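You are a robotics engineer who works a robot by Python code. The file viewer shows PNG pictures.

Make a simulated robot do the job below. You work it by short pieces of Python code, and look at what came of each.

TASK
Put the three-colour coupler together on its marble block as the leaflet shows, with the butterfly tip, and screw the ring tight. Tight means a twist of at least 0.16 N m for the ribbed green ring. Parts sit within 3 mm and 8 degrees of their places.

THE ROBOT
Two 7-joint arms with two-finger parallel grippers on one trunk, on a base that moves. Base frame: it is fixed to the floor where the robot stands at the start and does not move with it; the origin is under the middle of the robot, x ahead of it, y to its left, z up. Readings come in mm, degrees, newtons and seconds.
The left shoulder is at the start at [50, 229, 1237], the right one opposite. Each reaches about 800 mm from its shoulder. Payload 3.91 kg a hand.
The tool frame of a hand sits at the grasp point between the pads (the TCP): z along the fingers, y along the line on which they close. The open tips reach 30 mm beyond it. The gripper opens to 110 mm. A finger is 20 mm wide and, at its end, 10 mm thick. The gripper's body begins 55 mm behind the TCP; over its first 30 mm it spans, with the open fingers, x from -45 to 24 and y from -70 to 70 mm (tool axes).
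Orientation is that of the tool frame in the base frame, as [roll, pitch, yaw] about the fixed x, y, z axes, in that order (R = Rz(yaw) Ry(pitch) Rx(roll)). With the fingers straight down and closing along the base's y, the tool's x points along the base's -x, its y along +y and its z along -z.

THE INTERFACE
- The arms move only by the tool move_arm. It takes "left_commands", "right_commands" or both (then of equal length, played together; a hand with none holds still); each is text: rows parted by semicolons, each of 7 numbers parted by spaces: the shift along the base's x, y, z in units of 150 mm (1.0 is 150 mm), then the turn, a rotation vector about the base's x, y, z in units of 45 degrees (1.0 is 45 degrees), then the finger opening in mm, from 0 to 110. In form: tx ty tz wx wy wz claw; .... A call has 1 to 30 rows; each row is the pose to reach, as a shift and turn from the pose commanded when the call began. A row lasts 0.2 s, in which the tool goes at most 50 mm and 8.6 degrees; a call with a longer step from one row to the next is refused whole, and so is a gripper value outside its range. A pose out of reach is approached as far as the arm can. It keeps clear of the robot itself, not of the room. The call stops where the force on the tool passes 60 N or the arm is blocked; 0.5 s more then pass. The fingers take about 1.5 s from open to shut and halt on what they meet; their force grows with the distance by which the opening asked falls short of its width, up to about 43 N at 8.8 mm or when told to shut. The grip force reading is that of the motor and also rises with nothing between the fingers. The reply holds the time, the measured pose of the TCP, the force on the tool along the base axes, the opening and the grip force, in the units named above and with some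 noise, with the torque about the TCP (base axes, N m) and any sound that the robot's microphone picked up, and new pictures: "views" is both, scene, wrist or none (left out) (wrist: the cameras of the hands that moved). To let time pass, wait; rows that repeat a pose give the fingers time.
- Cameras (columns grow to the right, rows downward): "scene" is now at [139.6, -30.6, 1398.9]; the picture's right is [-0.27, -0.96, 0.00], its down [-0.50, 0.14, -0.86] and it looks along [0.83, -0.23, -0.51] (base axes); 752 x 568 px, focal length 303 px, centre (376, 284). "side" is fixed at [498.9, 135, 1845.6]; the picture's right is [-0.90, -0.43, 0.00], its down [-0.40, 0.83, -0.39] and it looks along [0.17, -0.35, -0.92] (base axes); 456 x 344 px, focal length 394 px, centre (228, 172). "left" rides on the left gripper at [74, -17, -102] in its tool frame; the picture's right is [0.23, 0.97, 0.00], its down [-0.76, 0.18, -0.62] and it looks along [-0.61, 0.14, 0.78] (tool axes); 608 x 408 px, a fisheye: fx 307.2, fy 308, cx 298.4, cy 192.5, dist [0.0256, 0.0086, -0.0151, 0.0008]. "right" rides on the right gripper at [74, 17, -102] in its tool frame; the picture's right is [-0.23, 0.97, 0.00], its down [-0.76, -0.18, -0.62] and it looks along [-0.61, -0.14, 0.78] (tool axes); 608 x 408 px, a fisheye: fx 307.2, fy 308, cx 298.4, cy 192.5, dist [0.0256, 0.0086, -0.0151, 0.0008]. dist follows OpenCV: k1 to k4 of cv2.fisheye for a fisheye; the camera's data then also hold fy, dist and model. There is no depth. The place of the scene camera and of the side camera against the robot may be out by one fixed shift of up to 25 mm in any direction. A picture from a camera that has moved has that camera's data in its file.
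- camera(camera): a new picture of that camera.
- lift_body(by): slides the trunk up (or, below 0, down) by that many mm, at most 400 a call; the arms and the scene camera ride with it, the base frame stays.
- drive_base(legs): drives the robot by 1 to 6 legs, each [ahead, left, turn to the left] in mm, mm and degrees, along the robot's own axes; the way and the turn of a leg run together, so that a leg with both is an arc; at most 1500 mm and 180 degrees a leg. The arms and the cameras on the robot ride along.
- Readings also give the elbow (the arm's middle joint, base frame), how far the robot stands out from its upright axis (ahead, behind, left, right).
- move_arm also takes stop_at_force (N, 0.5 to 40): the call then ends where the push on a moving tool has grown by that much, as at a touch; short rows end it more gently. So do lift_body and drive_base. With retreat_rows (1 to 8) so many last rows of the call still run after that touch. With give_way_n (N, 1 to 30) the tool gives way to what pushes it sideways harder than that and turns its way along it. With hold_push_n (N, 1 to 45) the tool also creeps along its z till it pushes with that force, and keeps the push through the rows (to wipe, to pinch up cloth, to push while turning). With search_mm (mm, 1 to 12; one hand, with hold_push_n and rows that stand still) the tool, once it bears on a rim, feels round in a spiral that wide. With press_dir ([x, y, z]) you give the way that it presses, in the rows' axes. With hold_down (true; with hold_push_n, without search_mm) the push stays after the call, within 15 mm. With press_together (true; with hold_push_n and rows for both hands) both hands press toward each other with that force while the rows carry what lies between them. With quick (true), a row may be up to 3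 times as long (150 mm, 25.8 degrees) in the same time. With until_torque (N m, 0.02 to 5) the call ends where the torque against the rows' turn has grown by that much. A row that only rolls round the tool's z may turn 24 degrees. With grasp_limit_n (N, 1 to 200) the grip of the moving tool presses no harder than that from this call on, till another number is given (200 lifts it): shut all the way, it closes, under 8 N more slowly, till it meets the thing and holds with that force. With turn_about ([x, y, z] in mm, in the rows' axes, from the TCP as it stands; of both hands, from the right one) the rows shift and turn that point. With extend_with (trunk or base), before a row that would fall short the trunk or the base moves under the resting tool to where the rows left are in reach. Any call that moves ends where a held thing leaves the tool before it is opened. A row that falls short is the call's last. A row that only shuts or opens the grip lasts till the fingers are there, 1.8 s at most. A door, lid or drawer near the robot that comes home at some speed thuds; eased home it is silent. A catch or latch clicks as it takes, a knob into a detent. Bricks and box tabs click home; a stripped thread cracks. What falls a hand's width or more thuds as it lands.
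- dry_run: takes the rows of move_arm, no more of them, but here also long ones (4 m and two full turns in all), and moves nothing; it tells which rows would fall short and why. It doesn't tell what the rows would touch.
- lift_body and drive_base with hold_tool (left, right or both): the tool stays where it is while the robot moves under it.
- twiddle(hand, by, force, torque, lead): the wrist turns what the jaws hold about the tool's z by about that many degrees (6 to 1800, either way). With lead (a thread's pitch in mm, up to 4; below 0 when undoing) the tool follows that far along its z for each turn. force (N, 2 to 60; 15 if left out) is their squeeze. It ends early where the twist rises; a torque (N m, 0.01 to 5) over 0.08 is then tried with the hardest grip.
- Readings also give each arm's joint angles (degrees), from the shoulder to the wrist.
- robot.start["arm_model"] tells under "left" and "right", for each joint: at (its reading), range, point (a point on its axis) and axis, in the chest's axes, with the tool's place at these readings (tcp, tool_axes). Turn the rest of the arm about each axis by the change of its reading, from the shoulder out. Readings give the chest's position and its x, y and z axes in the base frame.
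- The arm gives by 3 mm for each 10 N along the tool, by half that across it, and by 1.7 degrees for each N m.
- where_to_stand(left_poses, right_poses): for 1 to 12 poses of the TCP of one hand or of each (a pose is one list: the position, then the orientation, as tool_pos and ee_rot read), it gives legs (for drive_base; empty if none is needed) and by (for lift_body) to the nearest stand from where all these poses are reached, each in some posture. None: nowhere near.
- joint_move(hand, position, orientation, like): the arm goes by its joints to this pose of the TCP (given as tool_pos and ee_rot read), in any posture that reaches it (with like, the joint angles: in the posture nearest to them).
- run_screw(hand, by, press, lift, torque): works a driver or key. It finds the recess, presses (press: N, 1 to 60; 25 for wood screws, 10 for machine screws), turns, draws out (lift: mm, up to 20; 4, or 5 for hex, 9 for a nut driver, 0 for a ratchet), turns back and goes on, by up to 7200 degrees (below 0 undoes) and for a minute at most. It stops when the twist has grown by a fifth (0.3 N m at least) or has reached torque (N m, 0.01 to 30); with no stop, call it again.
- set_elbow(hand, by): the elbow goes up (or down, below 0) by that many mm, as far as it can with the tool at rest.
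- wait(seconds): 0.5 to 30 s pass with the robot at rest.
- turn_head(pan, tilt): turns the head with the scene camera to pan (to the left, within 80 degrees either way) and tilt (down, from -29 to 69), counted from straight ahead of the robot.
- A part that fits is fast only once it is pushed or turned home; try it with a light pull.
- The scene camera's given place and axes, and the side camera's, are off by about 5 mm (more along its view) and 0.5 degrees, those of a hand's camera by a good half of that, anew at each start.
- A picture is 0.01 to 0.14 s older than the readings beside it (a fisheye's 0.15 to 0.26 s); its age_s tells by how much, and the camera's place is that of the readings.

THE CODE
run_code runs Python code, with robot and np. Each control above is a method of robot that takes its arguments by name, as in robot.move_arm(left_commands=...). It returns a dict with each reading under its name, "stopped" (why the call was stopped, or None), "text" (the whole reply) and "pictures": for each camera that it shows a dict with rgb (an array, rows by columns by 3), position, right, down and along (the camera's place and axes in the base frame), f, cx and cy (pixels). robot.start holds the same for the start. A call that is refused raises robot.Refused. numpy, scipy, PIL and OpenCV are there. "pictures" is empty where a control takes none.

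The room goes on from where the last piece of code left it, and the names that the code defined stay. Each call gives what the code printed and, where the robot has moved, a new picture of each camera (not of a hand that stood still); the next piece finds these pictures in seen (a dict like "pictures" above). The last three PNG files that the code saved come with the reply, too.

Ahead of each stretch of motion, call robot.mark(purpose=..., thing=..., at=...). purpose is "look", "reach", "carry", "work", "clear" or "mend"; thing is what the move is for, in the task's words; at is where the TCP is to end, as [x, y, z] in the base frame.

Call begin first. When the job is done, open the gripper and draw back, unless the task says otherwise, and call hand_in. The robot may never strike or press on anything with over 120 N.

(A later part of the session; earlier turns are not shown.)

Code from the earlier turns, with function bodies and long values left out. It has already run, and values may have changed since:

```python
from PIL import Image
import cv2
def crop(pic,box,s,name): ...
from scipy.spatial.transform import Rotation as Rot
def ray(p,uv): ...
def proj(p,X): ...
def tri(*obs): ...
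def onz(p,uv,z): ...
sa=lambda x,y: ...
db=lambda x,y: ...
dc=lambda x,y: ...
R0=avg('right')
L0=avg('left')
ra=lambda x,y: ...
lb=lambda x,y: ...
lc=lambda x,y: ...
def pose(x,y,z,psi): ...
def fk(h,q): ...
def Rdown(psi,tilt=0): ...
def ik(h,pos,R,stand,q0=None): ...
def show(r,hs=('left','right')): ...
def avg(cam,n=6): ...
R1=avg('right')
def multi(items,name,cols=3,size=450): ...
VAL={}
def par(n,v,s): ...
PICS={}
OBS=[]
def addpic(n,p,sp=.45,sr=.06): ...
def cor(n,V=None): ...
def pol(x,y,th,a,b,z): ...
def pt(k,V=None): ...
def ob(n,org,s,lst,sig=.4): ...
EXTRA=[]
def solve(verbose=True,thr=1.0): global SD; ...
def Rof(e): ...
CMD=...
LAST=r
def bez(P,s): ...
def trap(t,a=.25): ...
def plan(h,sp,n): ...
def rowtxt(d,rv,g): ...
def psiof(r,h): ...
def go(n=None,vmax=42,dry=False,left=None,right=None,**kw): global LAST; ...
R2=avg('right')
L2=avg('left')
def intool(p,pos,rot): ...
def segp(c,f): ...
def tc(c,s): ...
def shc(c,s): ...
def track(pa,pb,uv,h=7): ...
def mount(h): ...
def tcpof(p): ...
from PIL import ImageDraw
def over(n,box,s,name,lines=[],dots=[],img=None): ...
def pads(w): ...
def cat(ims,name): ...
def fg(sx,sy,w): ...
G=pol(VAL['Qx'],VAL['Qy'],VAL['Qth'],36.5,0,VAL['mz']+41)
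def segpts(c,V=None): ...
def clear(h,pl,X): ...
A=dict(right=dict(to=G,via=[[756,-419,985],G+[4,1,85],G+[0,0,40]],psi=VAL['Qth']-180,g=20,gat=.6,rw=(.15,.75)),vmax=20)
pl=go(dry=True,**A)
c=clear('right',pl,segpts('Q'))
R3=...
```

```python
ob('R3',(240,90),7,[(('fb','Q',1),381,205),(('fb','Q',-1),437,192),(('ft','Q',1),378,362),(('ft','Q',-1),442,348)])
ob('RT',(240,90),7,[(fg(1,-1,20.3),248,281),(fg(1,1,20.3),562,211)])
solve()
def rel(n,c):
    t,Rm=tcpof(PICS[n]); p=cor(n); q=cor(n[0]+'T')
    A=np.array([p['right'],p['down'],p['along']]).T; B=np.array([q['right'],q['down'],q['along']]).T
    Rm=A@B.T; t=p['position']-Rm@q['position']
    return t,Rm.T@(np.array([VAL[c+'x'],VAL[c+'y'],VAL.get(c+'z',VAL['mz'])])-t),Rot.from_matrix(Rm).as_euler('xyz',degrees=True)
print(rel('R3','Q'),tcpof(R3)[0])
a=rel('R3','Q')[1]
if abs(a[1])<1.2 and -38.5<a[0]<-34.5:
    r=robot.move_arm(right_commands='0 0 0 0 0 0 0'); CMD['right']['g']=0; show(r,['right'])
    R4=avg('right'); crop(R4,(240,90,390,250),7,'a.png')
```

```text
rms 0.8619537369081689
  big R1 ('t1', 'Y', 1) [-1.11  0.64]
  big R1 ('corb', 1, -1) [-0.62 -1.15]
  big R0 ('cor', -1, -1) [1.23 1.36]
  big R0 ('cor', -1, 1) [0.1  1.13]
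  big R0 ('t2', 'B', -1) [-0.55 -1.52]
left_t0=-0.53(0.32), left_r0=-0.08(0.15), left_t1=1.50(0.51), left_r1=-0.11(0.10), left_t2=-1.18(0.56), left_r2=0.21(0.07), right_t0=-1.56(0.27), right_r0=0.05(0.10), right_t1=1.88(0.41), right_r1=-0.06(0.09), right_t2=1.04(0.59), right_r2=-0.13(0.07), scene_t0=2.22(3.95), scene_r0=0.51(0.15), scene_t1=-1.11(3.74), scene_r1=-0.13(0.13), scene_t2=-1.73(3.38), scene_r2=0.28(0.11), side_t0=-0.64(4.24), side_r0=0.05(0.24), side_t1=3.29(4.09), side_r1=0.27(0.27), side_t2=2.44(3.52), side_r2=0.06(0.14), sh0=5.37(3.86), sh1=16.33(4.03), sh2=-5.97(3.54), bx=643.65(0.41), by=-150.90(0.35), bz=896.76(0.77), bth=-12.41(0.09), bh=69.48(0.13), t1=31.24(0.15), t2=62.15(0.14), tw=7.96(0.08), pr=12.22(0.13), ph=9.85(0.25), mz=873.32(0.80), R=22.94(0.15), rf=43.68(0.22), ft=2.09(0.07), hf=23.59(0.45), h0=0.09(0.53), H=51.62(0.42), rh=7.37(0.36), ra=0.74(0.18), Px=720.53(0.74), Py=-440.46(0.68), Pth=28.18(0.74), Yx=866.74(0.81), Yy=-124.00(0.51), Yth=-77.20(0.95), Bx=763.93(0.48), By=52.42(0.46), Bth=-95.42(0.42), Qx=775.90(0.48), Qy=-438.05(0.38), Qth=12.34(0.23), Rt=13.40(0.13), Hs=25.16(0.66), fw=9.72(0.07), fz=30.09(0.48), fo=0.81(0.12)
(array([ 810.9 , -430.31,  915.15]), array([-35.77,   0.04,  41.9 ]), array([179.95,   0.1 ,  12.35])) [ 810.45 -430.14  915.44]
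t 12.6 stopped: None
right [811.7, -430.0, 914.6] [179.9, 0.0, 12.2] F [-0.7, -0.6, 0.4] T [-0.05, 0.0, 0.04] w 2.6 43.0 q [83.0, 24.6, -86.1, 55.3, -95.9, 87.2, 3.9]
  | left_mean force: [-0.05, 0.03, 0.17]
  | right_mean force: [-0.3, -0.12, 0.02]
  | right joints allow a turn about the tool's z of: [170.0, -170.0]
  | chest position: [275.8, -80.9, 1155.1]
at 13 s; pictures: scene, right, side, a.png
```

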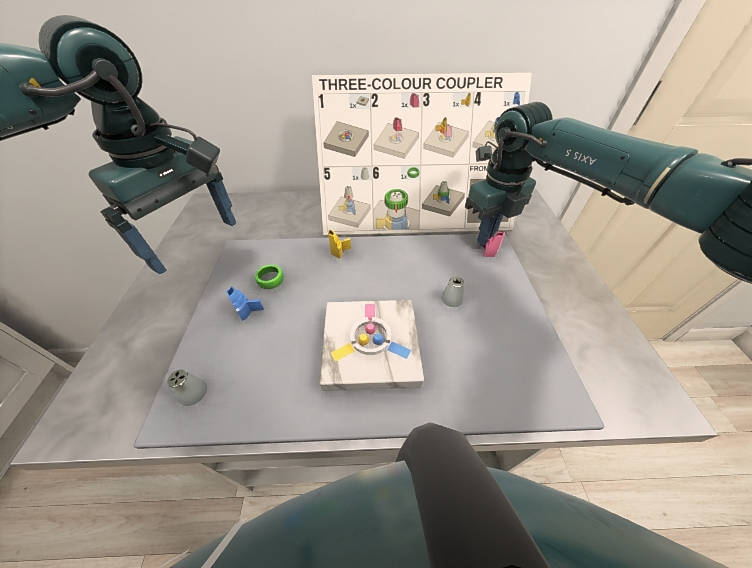

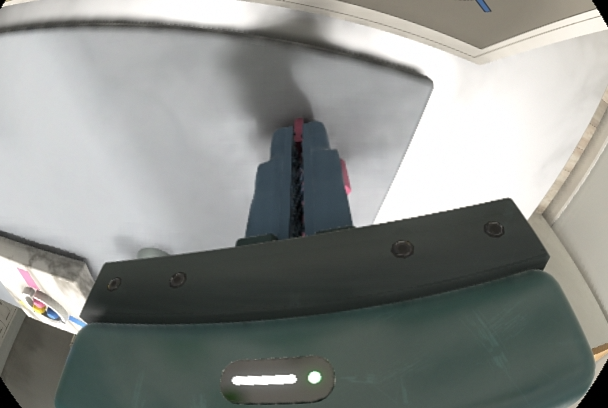

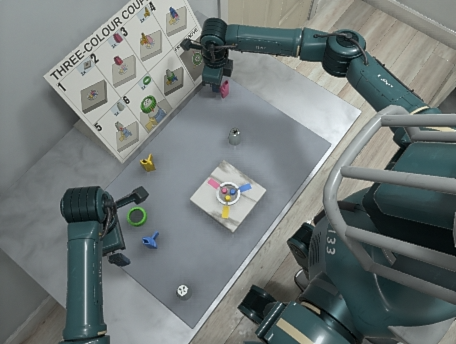

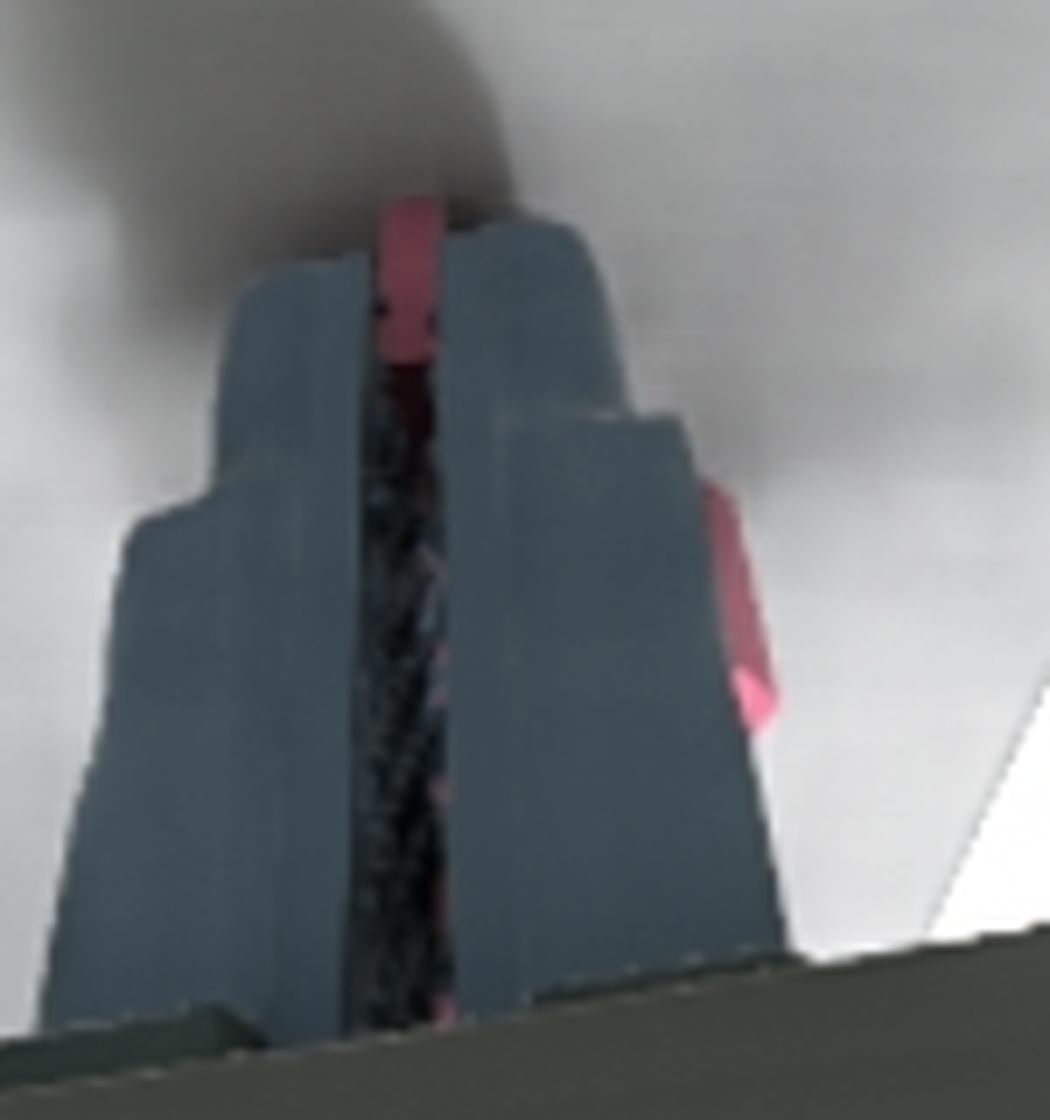

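```python
print(tcpof(R4)[0])
Pp=pol(VAL['bx'],VAL['by'],VAL['bth'],35.9,0,VAL['bz']+41.5+17)
c0=CMD['right']['p']
A=dict(right=dict(to=Pp,via=[[c0[0],c0[1],1025],[Pp[0],Pp[1],1025]],psi=VAL['bth']-180,rw=(.15,.85)),vmax=40)
pl=go(dry=True,**A); print(pl['right'][0]+c0)
robot.mark(purpose='carry',thing='pink coupler part',at=(Pp-[0,0,17]).tolist())
r=go(**A); R5=avg('right'); S5=avg('scene'); addpic('R5',R5); addpic('S5',S5)
BK=[('cor',a,b) for a in(1,-1) for b in(1,-1)]+[('peg',c) for c in 'PYB']+[(t,c,s) for t in('t1','t2') for c in 'PYB' for s in(1,-1)]
over('R5',(150,30,450,250),5,'a.png',dots=[pt(k) for k in BK])
over('S5',(320,275,425,395),10,'b.png',dots=[pt(k) for k in BK])
print(tcpof(R5)[0])
```

```text
[ 810.36 -430.31  915.34]
14 rows every row is in reach
[[ 811.73 -430.51  918.25]
 [ 810.81 -428.61  930.18]
 [ 806.87 -420.58  948.23]
 [ 797.92 -402.28  967.76]
 [ 783.76 -373.33  984.49]
 [ 767.04 -339.16  995.62]
 [ 749.81 -303.94 1001.59]
 [ 732.4  -268.35 1003.3 ]
 [ 715.   -232.8  1000.77]
 [ 699.32 -200.75  993.73]
 [ 687.8  -177.19  983.16]
 [ 681.01 -163.32  970.29]
 [ 678.86 -158.93  959.29]
 [ 678.71 -158.62  955.26]]
right cmd [ 678.71 -158.62  955.26] -192.41 err [-0.31  0.52  1.64] 0.01
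t 15.8 stopped: None
right [678.4, -158.1, 956.9] [-179.9, -0.1, -12.4] F [-0.1, 0.0, -0.1] T [-0.02, -0.02, 0.0] w 2.6 43.2 q [84.9, 11.3, -85.9, 95.4, -94.6, 93.3, 81.8]
  | right joints allow a turn about the tool's z of: [90.0, -250.0]
  | chest position: [275.8, -80.9, 1155.1]
[ 677.76 -156.38  956.81]
at 16 s; pictures: scene, right, side, a.png, b.png
```

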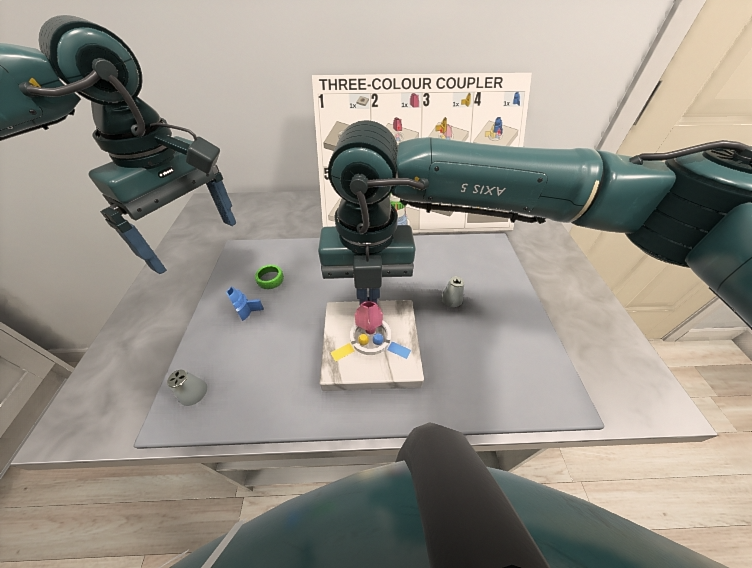

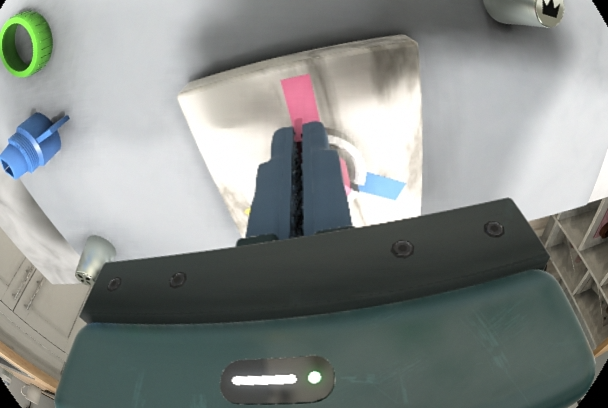

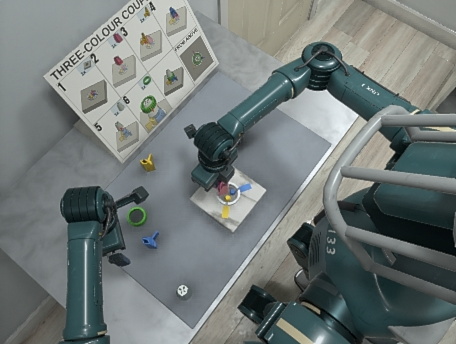

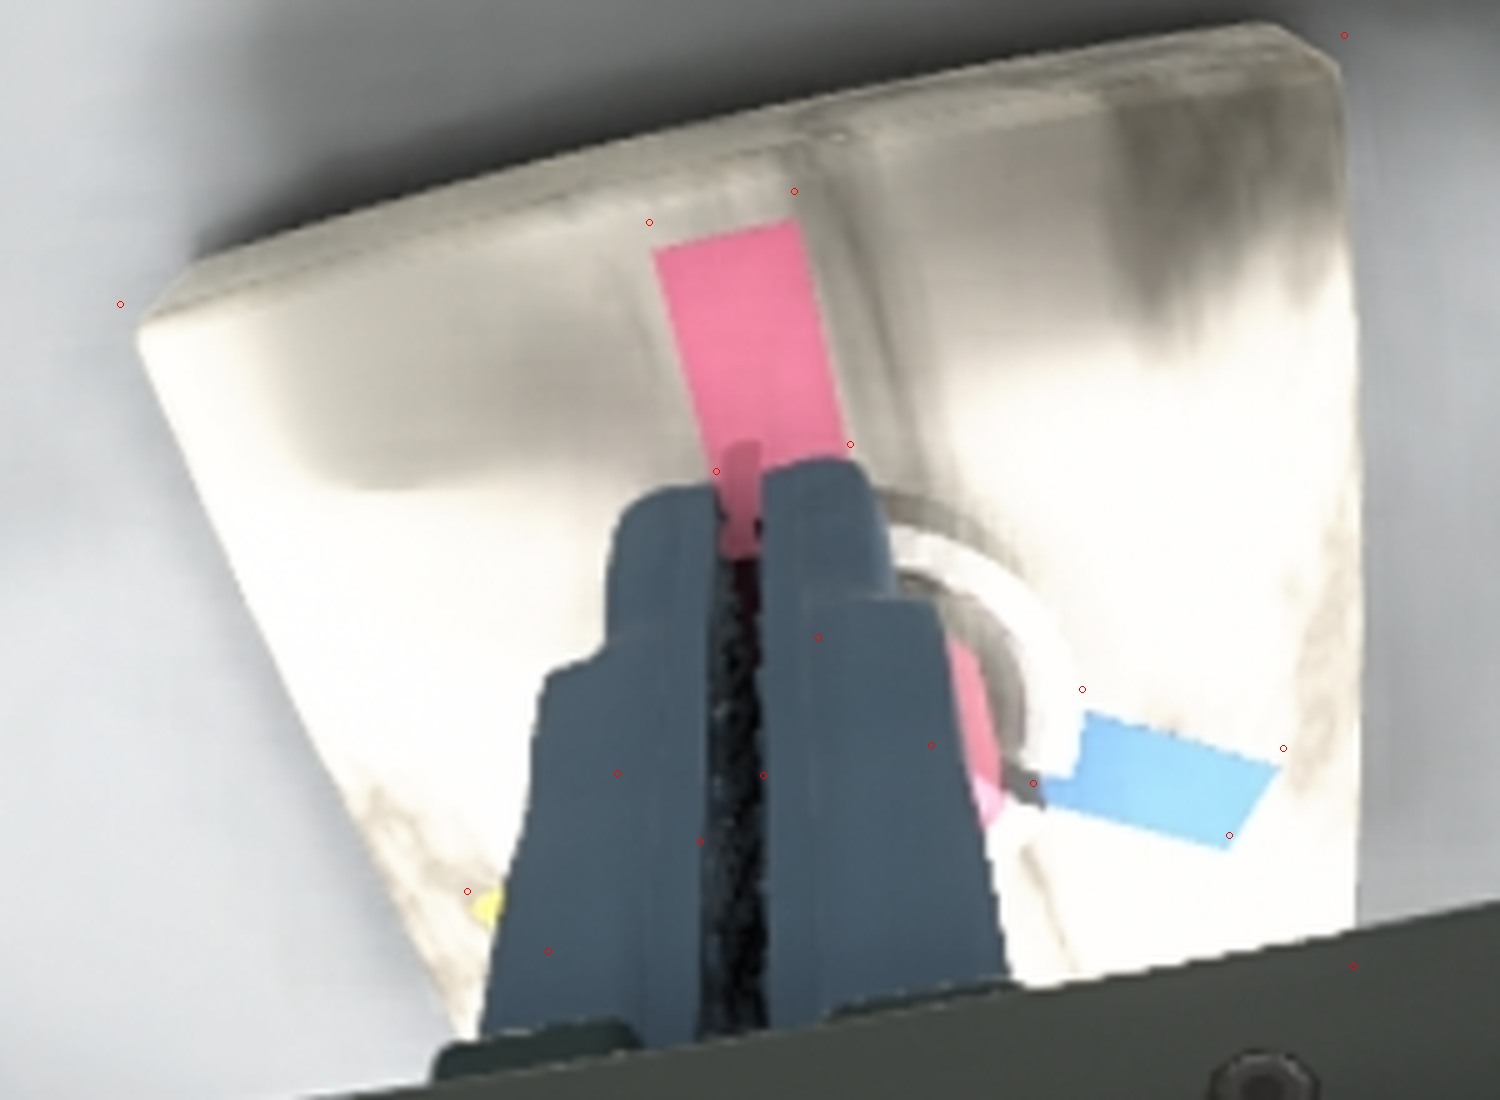

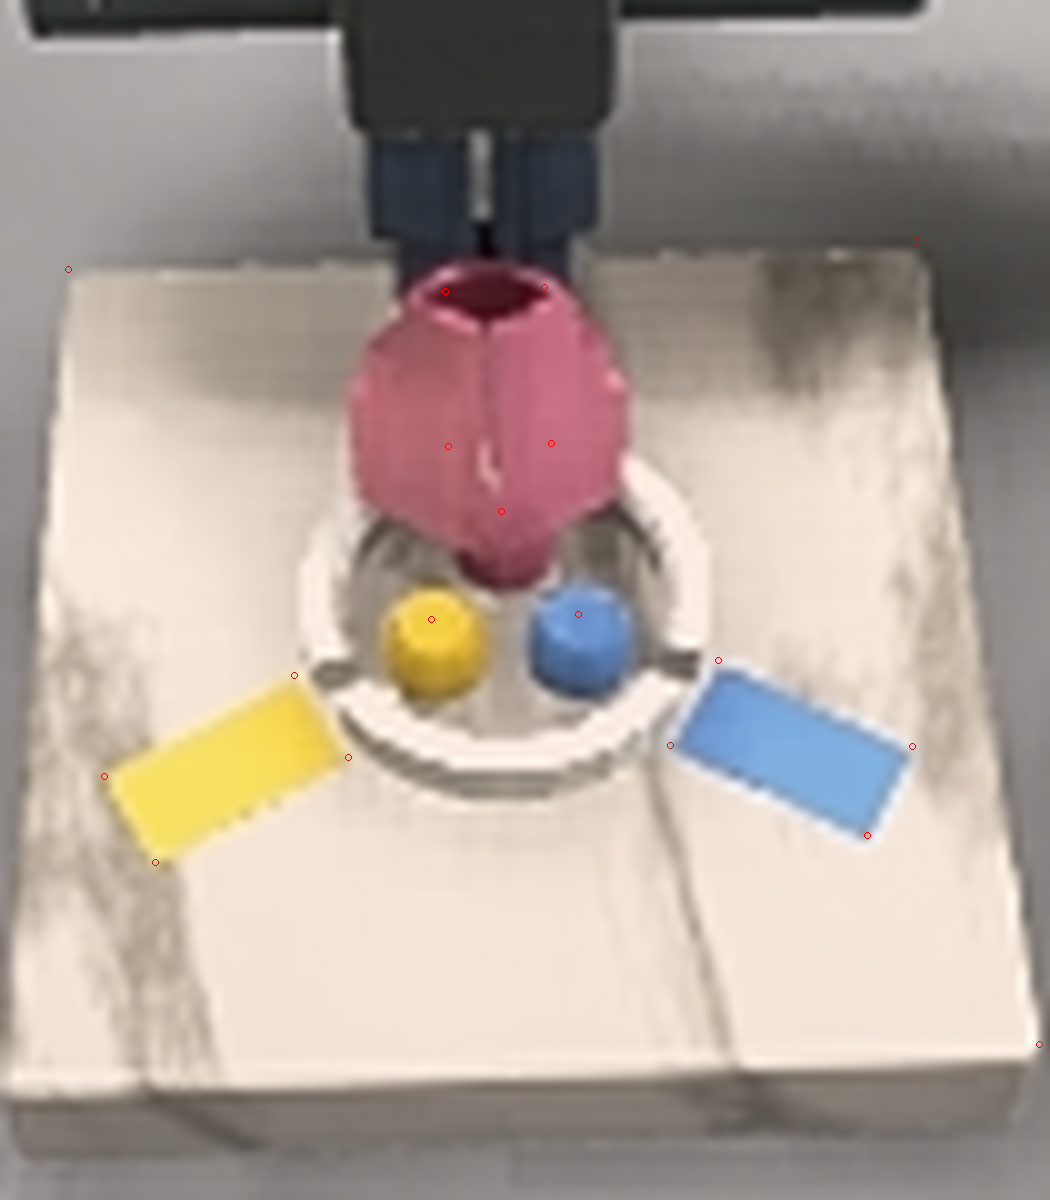

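```python
ob('R5',(150,30),5,[(('t2','P',1),652,251),(('t2','P',-1),798,218),(('t1','B',1),1085,708),(('t2','B',1),1282,766),(('t2','B',-1),1228,851),(('t2','Y',-1),470,905)],.3)
ob('R5',(150,30),5,[(('cor',1,1),131,331),(('cor',1,-1),1340,66),(('corb',1,1),192,263),(('corb',1,-1),1275,20)],.6)
addpic('R5',R5,2,.1)
solve()
def relb(n):
    t,_,e=rel(n,'Q'); return t,Rof(e).as_matrix().T@(np.array([VAL['bx'],VAL['by'],VAL['bz']])-t),e
print(relb('R5'))
for n in PICS: print(n,np.array([VAL[f'{n}_t{i}'] for i in range(3)]),np.array([VAL[f'{n}_r{i}'] for i in range(3)]))
q=robot.camera(camera='right')['pictures']['right']; print(q['age_s'],q['position'],R5['position'],R5['sd'],seen['right']['position'])
multi([(R5,(35,145),40),(R5,(30,45),40),(R5,(95,260),30)],'a.png',3,500)
```

```text
rms 0.8599822793765545
  big R1 ('t1', 'Y', 1) [-1.04  0.53]
  big R1 ('corb', 1, -1) [-0.62 -1.25]
  big R0 ('cor', -1, -1) [1.28 1.42]
  big R0 ('cor', -1, 1) [0.08 1.15]
  big R0 ('t2', 'B', -1) [-0.5  -1.54]
left_t0=-0.48(0.32), left_r0=-0.06(0.15), left_t1=1.56(0.50), left_r1=-0.12(0.10), left_t2=-1.27(0.56), left_r2=0.21(0.07), right_t0=-1.53(0.25), right_r0=0.03(0.09), right_t1=1.85(0.40), right_r1=-0.08(0.08), right_t2=0.90(0.59), right_r2=-0.13(0.07), scene_t0=2.11(3.95), scene_r0=0.50(0.15), scene_t1=-0.99(3.74), scene_r1=-0.14(0.13), scene_t2=-1.61(3.38), scene_r2=0.26(0.10), side_t0=-0.52(4.24), side_r0=0.03(0.24), side_t1=3.26(4.08), side_r1=0.26(0.27), side_t2=2.52(3.52), side_r2=0.04(0.14), sh0=5.37(3.86), sh1=16.06(4.03), sh2=-5.77(3.53), bx=643.50(0.39), by=-150.92(0.34), bz=897.00(0.76), bth=-12.38(0.08), bh=69.39(0.12), t1=31.35(0.13), t2=62.13(0.12), tw=8.04(0.06), pr=12.22(0.13), ph=9.79(0.25), mz=873.34(0.78), R=22.95(0.15), rf=43.69(0.22), ft=2.09(0.07), hf=23.60(0.44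), h0=0.10(0.53), H=51.63(0.42), rh=7.37(0.36), ra=0.74(0.18), Px=720.52(0.71), Py=-440.43(0.67), Pth=28.19(0.74), Yx=866.65(0.79), Yy=-123.95(0.51), Yth=-77.20(0.95), Bx=763.83(0.47), By=52.39(0.45), Bth=-95.43(0.42), Qx=775.93(0.48), Qy=-438.05(0.38), Qth=12.34(0.23), Rt=13.41(0.13), Hs=25.16(0.66), fw=9.73(0.07), fz=30.10(0.48), fo=0.84(0.12)
(array([ 680.47, -157.38,  957.06]), array([-37.47,   1.77,  60.07]), array([-179.78,    0.03,  -12.27]))
S0 [0.31 0.34 0.53] [-0.08  0.02  0.01]
D0 [-0.    0.03  0.02] [0. 0. 0.]
R0 [ 0.26 -0.02  0.04] [0.02 0.03 0.03]
L0 [0.12 0.06 0.11] [ 0.    0.03 -0.01]
S1 [-0.1  -0.16 -0.47] [ 0.07 -0.02 -0.05]
R1 [-0.51 -0.03  0.53] [-0.03 -0.05 -0.02]
L1 [0.1  0.46 0.11] [-0.03 -0.01 -0.02]
R2 [-0.25  0.76 -0.25] [-0.01 -0.01 -0.  ]
L2 [ 0.67 -0.23 -0.05] [0.01 0.03 0.03]
S2 [-0.02 -0.28 -0.21] [ 0.02 -0.    0.04]
RT [ 0. -0. -0.] [-0.  0. -0.]
LT [-0. -0. -0.] [ 0. -0.  0.]
R3 [ 0.14 -0.5  -0.05] [0.02 0.01 0.  ]
R5 [-0.23 -2.11 -1.99] [-0.01 -0.02  0.02]
S5 [0. 0. 0.] [0. 0. 0.]
0.238 [ 746.7 -189.5 1059. ] [ 746.7 -189.5 1059. ] [0. 0. 0.] [ 746.7 -189.5 1059. ]
at 16 s; pictures: a.png
```

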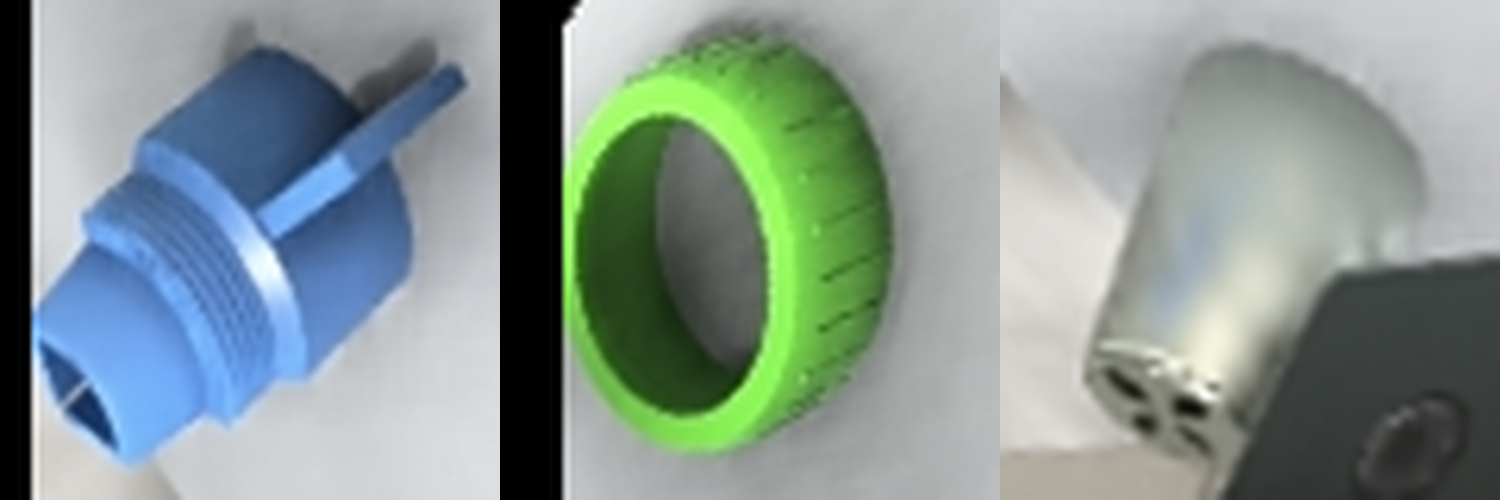

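```python
t,_,e=relb('R5'); ap=t+Rof(e).as_matrix()@[-35.8,0.04,41.9]
V=dict(VAL,Hx=ap[0],Hy=ap[1],Hz=ap[2],Hth=e[2])
def segk(c): return [('apex',c),('apext',c),('hole',c)]+[k for s in(1,-1) for k in [('ft',c,s),('fb',c,s),('sc',c,s),shc(c,s),tc(c,s)]]
over('S5',(345,292,395,352),20,'a.png',dots=[pt(k,V) for k in segk('H')+[('peg','Y'),('peg','B')]])
```

```text
at 16 s; pictures: a.png
```

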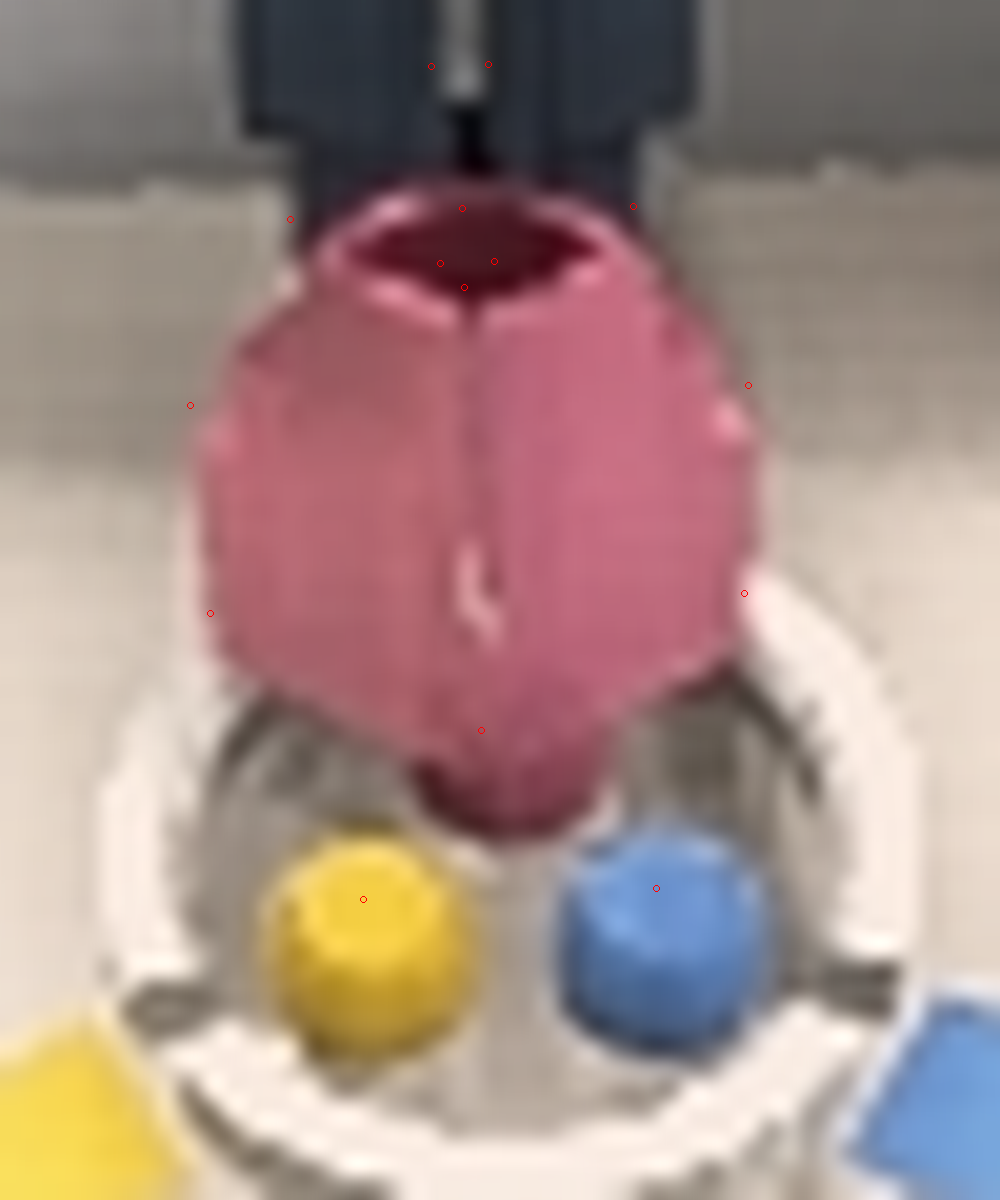

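```python
r=robot.wait(seconds=0.5); show(r,['right'])
R6=avg('right'); S6=avg('scene'); print(tcpof(R6)[0],S6['position'],S5['position'])
for o in OBS:
    if o[0]=='R5': print(o[1],track(R5,R6,o[2])-o[2])
for uv in [(368.5,305),(363,337),(342,352),(369,270)]: print(track(S5,S6,np.array(uv,float))-uv)
```

```text
t 16.3 stopped: None
right [678.5, -158.1, 956.7] [-179.9, 0.0, -12.4] F [-0.4, -0.4, -0.1] T [-0.03, 0.02, 0.01] w 2.6 43.1 q [84.9, 11.2, -85.9, 95.4, -94.6, 93.3, 81.7]
  | left_mean force: [0.17, -0.13, -0.26]
  | right_mean force: [0.16, -0.4, -0.14]
  | chest position: [275.8, -80.9, 1155.1]
[ 677.82 -156.31  956.62] [ 399.3 -112.9 1285. ] [ 399.3 -112.9 1285.1]
('t2', 'P', 1) [0.11 0.8 ]
('t2', 'P', -1) [0.64 0.1 ]
('t1', 'B', 1) [0.89 1.65]
('t2', 'B', 1) [0.73 1.36]
('t2', 'B', -1) [0.65 1.33]
('t2', 'Y', -1) [-0.18  1.01]
('cor', 1, 1) [-0.71  0.24]
('cor', 1, -1) [2.06 1.03]
('corb', 1, 1) [-0.56  0.53]
('corb', 1, -1) [1.13 0.41]
[0.03 0.  ]
[ 0. -0.]
[ 0.01 -0.02]
[0.74 0.04]
at 16 s; pictures: scene, side
```

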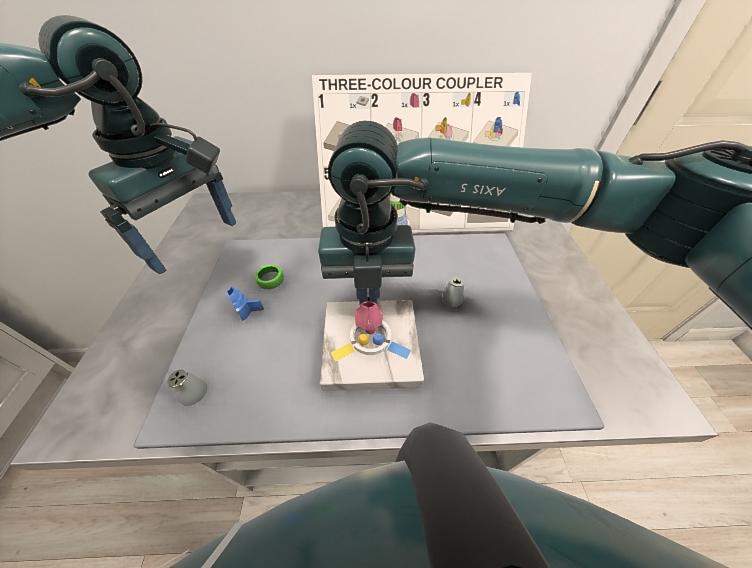

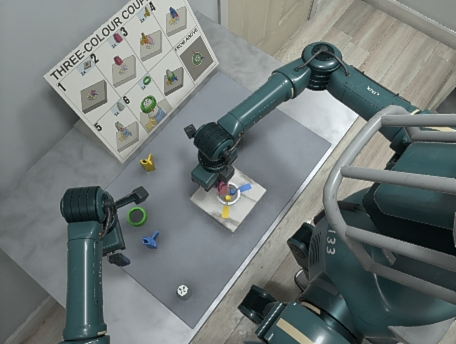

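```python
addpic('R6',R6,1.5,.1); addpic('S6',S6)
ob('R5',(-5,105),500/80,[(('ft','B',1),339,153),(('ft','B',-1),359,180),(('fb','B',1),450,58),(('fb','B',-1),469,82),(tc('B',-1),128,466),(tc('B',1),33,320)],.4)
new=[]
for o in OBS:
    if o[0]=='R5':
        # smooth flow from a small rigid fit is steadier than single corners
        new.append(o)
a=cv2.cvtColor(R5['rgb'],cv2.COLOR_RGB2GRAY)
for o in new: print(o[2],track(R5,R6,o[2],5)-o[2])
over('R6',(160,25,430,225),5.5,'a.png',dots=[pt(k) for k in BK])
over('R6',(0,105,80,185),12,'b.png',dots=[pt(k) for k in segk('B')])
crop(S6,(345,292,395,352),20,'c.png')
```

```text
[280.4  80.2] [0.12 0.75]
[309.6  73.6] [0.67 0.06]
[367.  171.6] [0.78 1.63]
[406.4 183.2] [0.7  1.39]
[395.6 200.2] [0.64 1.32]
[244. 211.] [-0.14  1.3 ]
[176.2  96.2] [-0.74  0.24]
[418.   43.2] [1.75 0.93]
[188.4  82.6] [-0.63  0.61]
[405.  34.] [1.16 0.42]
[ 49.24 129.48] [-1.22  0.7 ]
[ 52.44 133.8 ] [-1.15  0.8 ]
[ 67.   114.28] [-1.37  0.64]
[ 70.04 118.12] [-1.31  0.6 ]
[ 15.48 179.56] [-1.55  0.62]
[  0.28 156.2 ] [-2.33  0.63]
at 16 s; pictures: a.png, b.png, c.png
```

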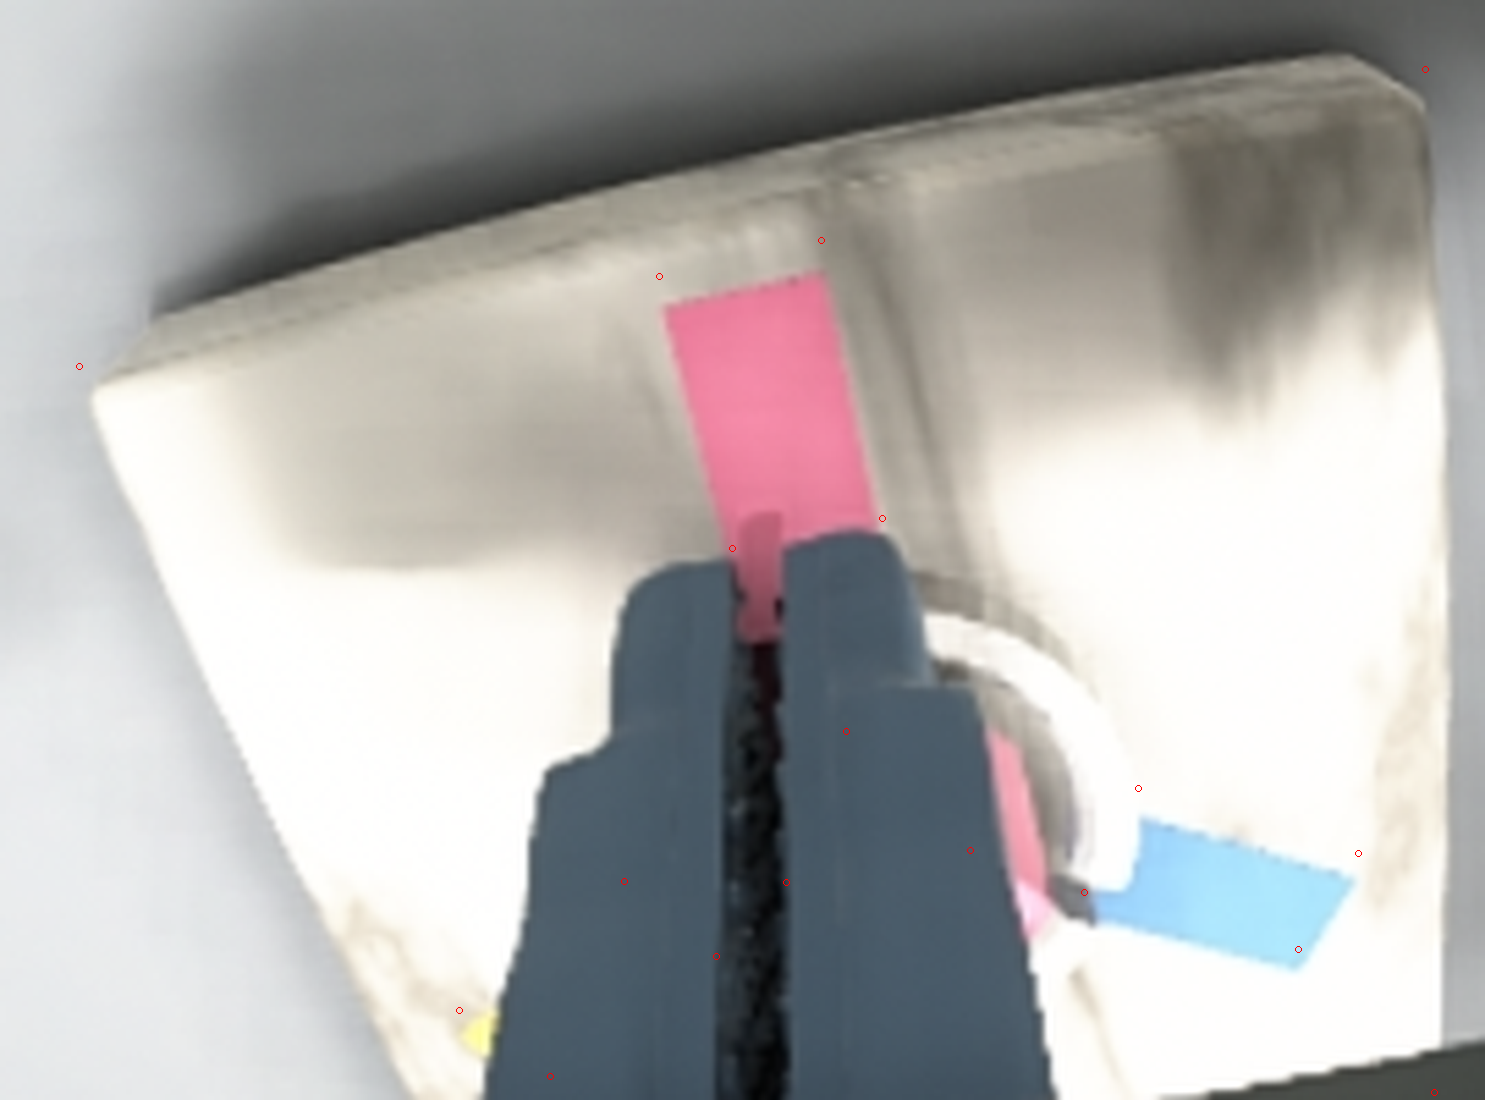

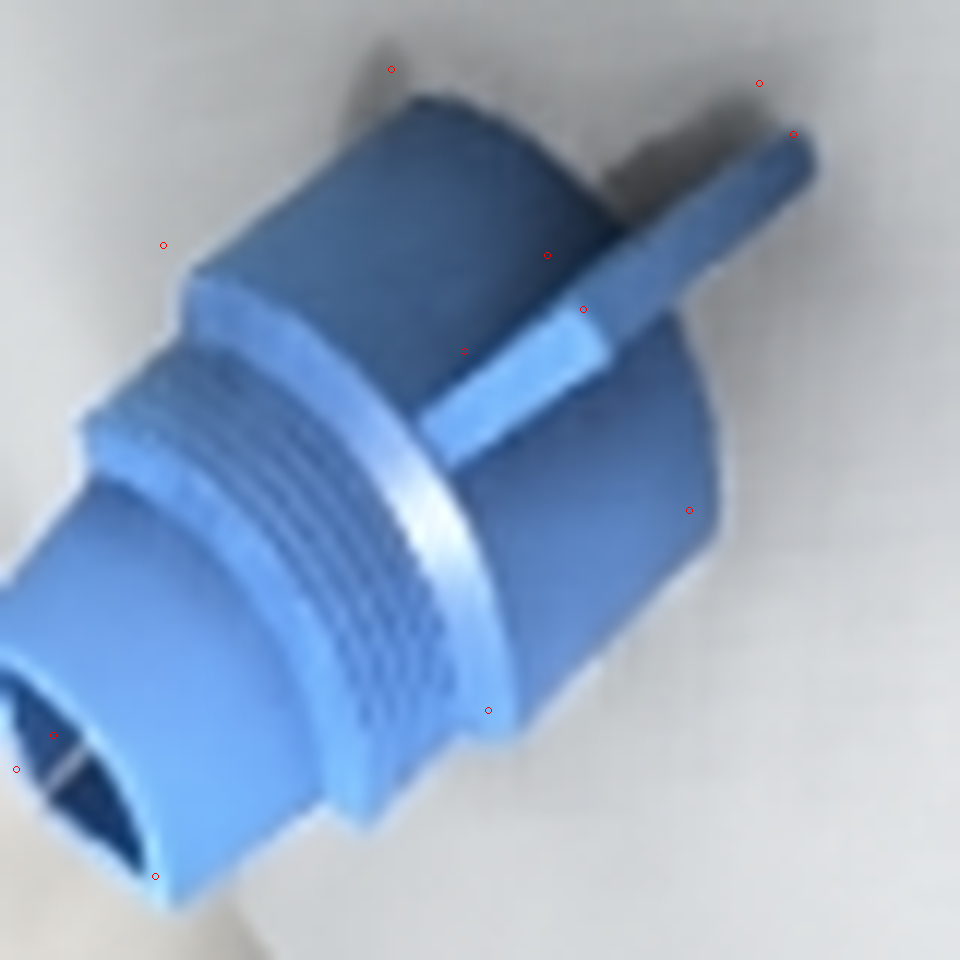

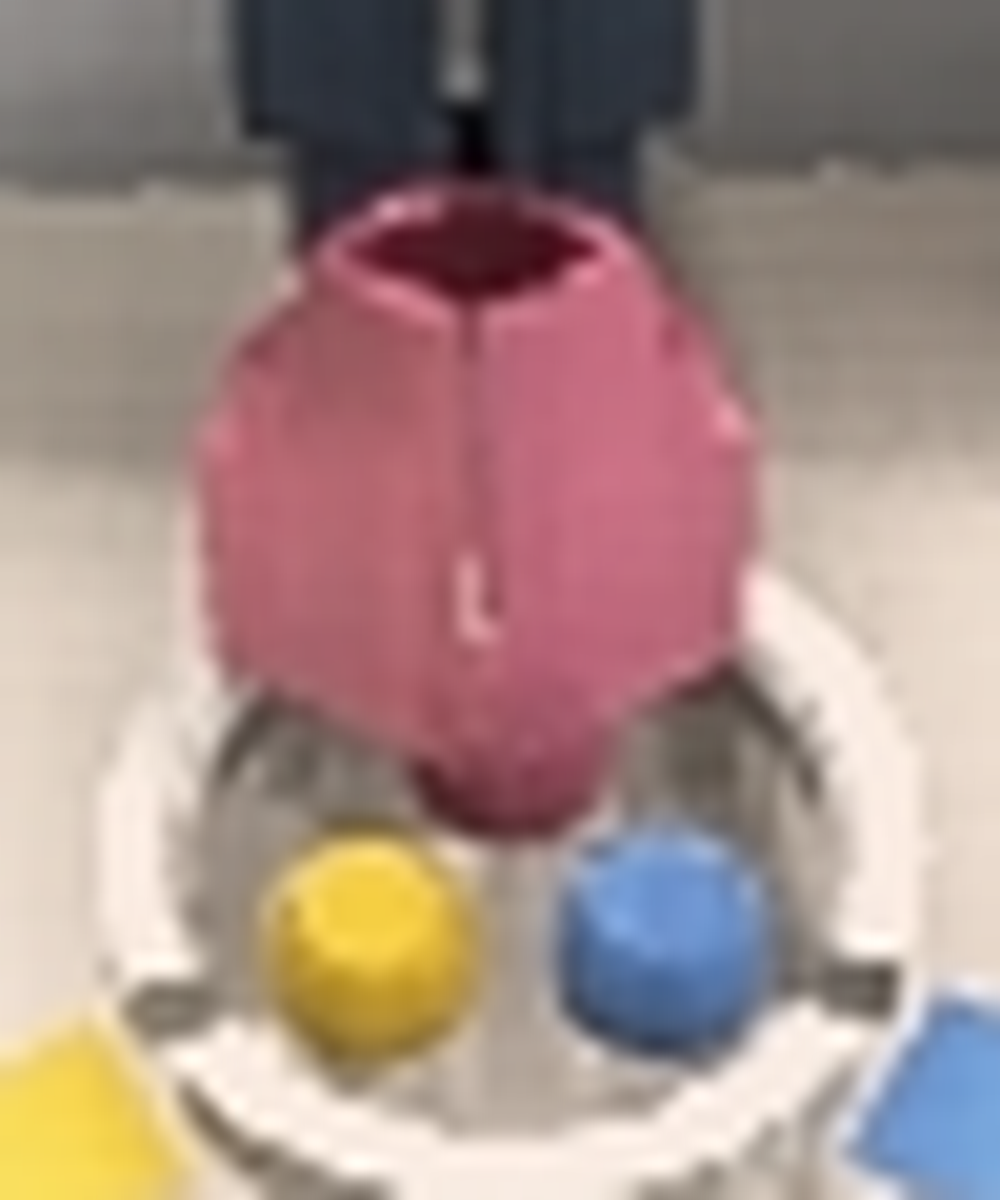

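```python
def truetool(n,V=None):
    V=V or VAL; p=cor(n,V); q=cor(n[0]+'T',V)
    Rm=np.array([p['right'],p['down'],p['along']]).T@np.array([q['right'],q['down'],q['along']])
    return p['position']-Rm@q['position'],Rm
def loc(k,V): return pt(k,dict(V,Ox=0,Oy=0,Oz=0,Oth=0))
def held(tag,k): return lambda V: np.array([V[tag+'x'],V[tag+'y'],V[tag+'z']])+loc(k,V)*[1,-1,-1]
def heldw(tag,k,n):
    def f(V):
        t,Rm=truetool(n,V); return t+Rm@held(tag,k)(V)
    return f
OBS[:]=[o for o in OBS if o[0]!='R5']
for n,v,s in [('gPx',-36,3),('gPy',0,.3),('gPz',41.5,3)]: par(n,v,s)
ob('RT',(240,90),7,[(held('gP',('fb','O',1)),382,205),(held('gP',('fb','O',-1)),443,194),(held('gP',('ft','O',1)),380,368),(held('gP',('ft','O',-1)),441,358),(held('gP',('sc','O',-1)),736,497),(held('gP',shc('O',-1)),781,700)])
ob('R6',(160,25),5.5,[(('t2','P',1),662,307),(('t2','P',-1),825,271),(('t1','B',1),1141,816),(('t2','B',1),1359,878),(('t2','B',-1),1299,971),(('t2','Y',-1),461,1031)],.3)
ob('R6',(160,25),5.5,[(('cor',1,1),86,393),(('cor',1,-1),1427,104),(('corb',1,1),152,320),(('corb',1,-1),1354,52)],.6)
ob('R6',(0,105),12,[(('ft','B',1),578,303),(('ft','B',-1),615,355),(('fb','B',1),790,120),(('fb','B',-1),822,170),(tc('B',-1),175,912),(('sc','B',1),422,98),(('sc','B',-1),720,540),(shc('B',1),190,272),(shc('B',-1),517,738)],.4)
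ob('S6',(345,292),20,[(('peg','Y'),367,900),(('peg','B'),662,892),(heldw('gP',('hole','O'),'R6'),470,245),(heldw('gP',('apext','O'),'R6'),470,330),(heldw('gP',tc('O',1),'R6'),305,258),(heldw('gP',tc('O',-1),'R6'),640,250),(heldw('gP',shc('O',1),'R6'),197,440),(heldw('gP',shc('O',-1),'R6'),752,422),(heldw('gP',('sc','O',1),'R6'),217,655),(heldw('gP',('sc','O',-1),'R6'),745,635)],.4)
ob('S6',(320,275),10,[(('t2','Y',-1),103,778),(('t2','Y',1),158,871),(('t1','Y',-1),296,680),(('t1','Y',1),348,757),(('t1','B',1),718,664),(('t1','B',-1),672,747),(('t2','B',1),913,752),(('t2','B',-1),868,842)])
for n in ['R2','R3','L2']: addpic(n,PICS[n],1.2,.08)
for n in ['R0','R1','L0','L1','R6']: addpic(n,PICS[n],.8,.08)
addpic('R4',R4,.8,.08)
def e1(V):
    t,Rm=truetool('R4',V); return (t+Rm@[V['gPx'],V['gPy'],V['gPz']]-[V['Qx'],V['Qy'],V['mz']])/.3
EXTRA.append(e1)
solve(); print(relb('R6'))
for n in PICS:
    if n[0] in 'RL' and n[1]!='T': print(n,truetool(n)[0]-tcpof(PICS[n])[0],truetool(n)[0])
```

```text
rms 0.8430350108942317
  big R1 ('t1', 'Y', 1) [-1.03  0.55]
  big R1 ('corb', 1, -1) [-0.75 -1.41]
  big R0 ('cor', -1, -1) [1.23 1.43]
  big R0 ('cor', -1, 1) [0.15 1.23]
  big R0 ('t2', 'B', -1) [-0.53 -1.49]
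  big L2 <function segp.<locals>.<lambda> at 0x7f6cabb771a0> [0.08 1.07]
  big RT <function held.<locals>.<lambda> at 0x7f6cab7c0cc0> [0.19 1.03]
left_t0=-0.12(0.38), left_r0=0.13(0.16), left_t1=2.10(0.54), left_r1=-0.24(0.12), left_t2=-1.53(0.56), left_r2=0.17(0.08), right_t0=-1.21(0.24), right_r0=0.08(0.10), right_t1=2.04(0.40), right_r1=-0.18(0.08), right_t2=0.38(0.57), right_r2=-0.22(0.07), scene_t0=2.08(3.94), scene_r0=0.45(0.14), scene_t1=-1.54(3.72), scene_r1=-0.05(0.13), scene_t2=-1.97(3.34), scene_r2=0.18(0.10), side_t0=-0.16(4.24), side_r0=0.13(0.24), side_t1=4.26(4.08), side_r1=0.31(0.27), side_t2=3.73(3.53), side_r2=-0.02(0.14), sh0=5.27(3.84), sh1=16.92(4.00), sh2=-5.84(3.53), bx=642.51(0.44), by=-150.81(0.43), bz=897.65(0.77), bth=-12.34(0.08), bh=69.34(0.14), t1=31.29(0.13), t2=62.08(0.14), tw=8.02(0.06), pr=12.20(0.12), ph=9.84(0.24), mz=873.48(0.78), R=23.02(0.11), rf=43.70(0.18), ft=2.09(0.05), hf=24.26(0.27), h0=0.17(0.30), H=52.19(0.29), rh=7.32(0.31), ra=0.69(0.17), Px=719.80(0.75), Py=-440.31(0.78), Pth=28.41(0.71), Yx=865.26(0.85), Yy=-123.93(0.61), Yth=-77.28(0.91), Bx=762.46(0.60), By=51.84(0.65), Bth=-95.89(0.27), Qx=775.28(0.63), Qy=-438.18(0.60), Qth=12.44(0.23), Rt=13.35(0.11), Hs=25.46(0.27), fw=9.76(0.07), fz=30.11(0.48), fo=0.96(0.12), gPx=-36.31(0.34), gPy=0.09(0.11), gPz=42.62(0.71)
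(array([ 679.07, -157.09,  955.83]), array([-37.1 ,   1.89,  58.16]), array([-179.7 ,   -0.04,  -12.19]))
R0 [ 0.08  0.73 -0.06] [ 366.26 -198.65 1132.77]
L0 [ 0.17  0.67 -0.15] [ 393.24  140.54 1097.82]
R1 [-0.34 -0.61 -0.15] [ 580.81 -365.75 1053.43]
L1 [ 0.16  0.19 -0.11] [ 692.32  -42.46 1018.2 ]
R2 [-1.36  0.05  1.4 ] [ 749.97 -420.31  955.93]
L2 [-2.06  0.22 -0.54] [ 797.94   68.89 1024.38]
R3 [-0.17 -0.21  0.33] [ 810.28 -430.35  915.77]
R5 [ 0. -0.  0.] [ 677.76 -156.38  956.81]
R6 [ 1.24 -0.78 -0.78] [ 679.07 -157.09  955.83]
R4 [0.39 0.02 0.6 ] [ 810.76 -430.29  915.94]
at 16 s; pictures: none, as the robot has not moved
```

```python
def offs(n,tag):
    t,Rm=truetool(n); return np.array([VAL['bx'],VAL['by'],VAL['bz']])-(t+Rm@[VAL[tag+a] for a in 'xyz'])
def rows(h,L,**kw):
    # L: list of (dx,dy,dz,dpsi,g) from the commanded pose
    global LAST
    L=np.array(L,float); r=robot.move_arm(**{h+'_commands':rowtxt(L[:,:3],np.c_[0*L[:,:2],L[:,3]],L[:,4])},**kw); LAST=r
    if r['stopped'] or 'hold_push_n' in kw or 'give_way_n' in kw: CMD[h].update(p=np.array(r[h+'_tool_pos'],float),psi=psiof(r,h),g=L[-1,4])
    else: CMD[h].update(p=CMD[h]['p']+L[-1,:3],psi=CMD[h]['psi']+L[-1,3],g=L[-1,4])
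    print(h,'cmd',CMD[h]['p'],round(CMD[h]['psi'],2)); show(r,[h]); return r
d=offs('R6','gP'); print(d)
r=rows('right',[(d[0]*.7,d[1]*.7,-1.5,0,0),(d[0],d[1],-3.5,0,0)]+[(d[0],d[1],z,0,0) for z in np.linspace(-5.5,d[2]-1.2,7)],stop_at_force=5)
R7=avg('right'); S7=avg('scene'); addpic('R7',R7,1,.08); addpic('S7',S7); print(tcpof(R7)[0])
over('R7',(160,25,430,225),5.5,'a.png',dots=[pt(k) for k in BK])
V=dict(VAL,Hx=VAL['bx'],Hy=VAL['by'],Hz=VAL['bz'],Hth=VAL['bth'])
over('S6',(345,300,395,360),20,'b.png',dots=[pt(k,V) for k in segk('H')+[('peg','Y'),('peg','B')]],img=S7)
```

```text
[ -1.12  -1.51 -15.55]
right cmd [ 678.  -159.4  942.1] -192.4
t 18.7 stopped: stopped in row 9 (right hand): the force on the tool changed by as much as was asked; the commanded pose now lies on the row's line, as far along as the tool got
right [678.0, -159.4, 942.1] [-179.9, 0.0, -12.4] F [-0.3, -0.7, 0.9] T [0.01, 0.05, -0.02] w 2.6 43.5 q [83.6, 11.7, -87.1, 95.6, -96.0, 92.0, 81.5]
  | right joints allow a turn about the tool's z of: [90.0, -250.0]
  | chest position: [275.8, -80.9, 1155.0]
  | stopped in row 9 (right hand): the force on the tool changed by as much as was asked; the commanded pose now lies on the row's line, as far along as the tool got
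[ 677.35 -159.78  941.28]
at 19 s; pictures: scene, right, side, a.png, b.png
```

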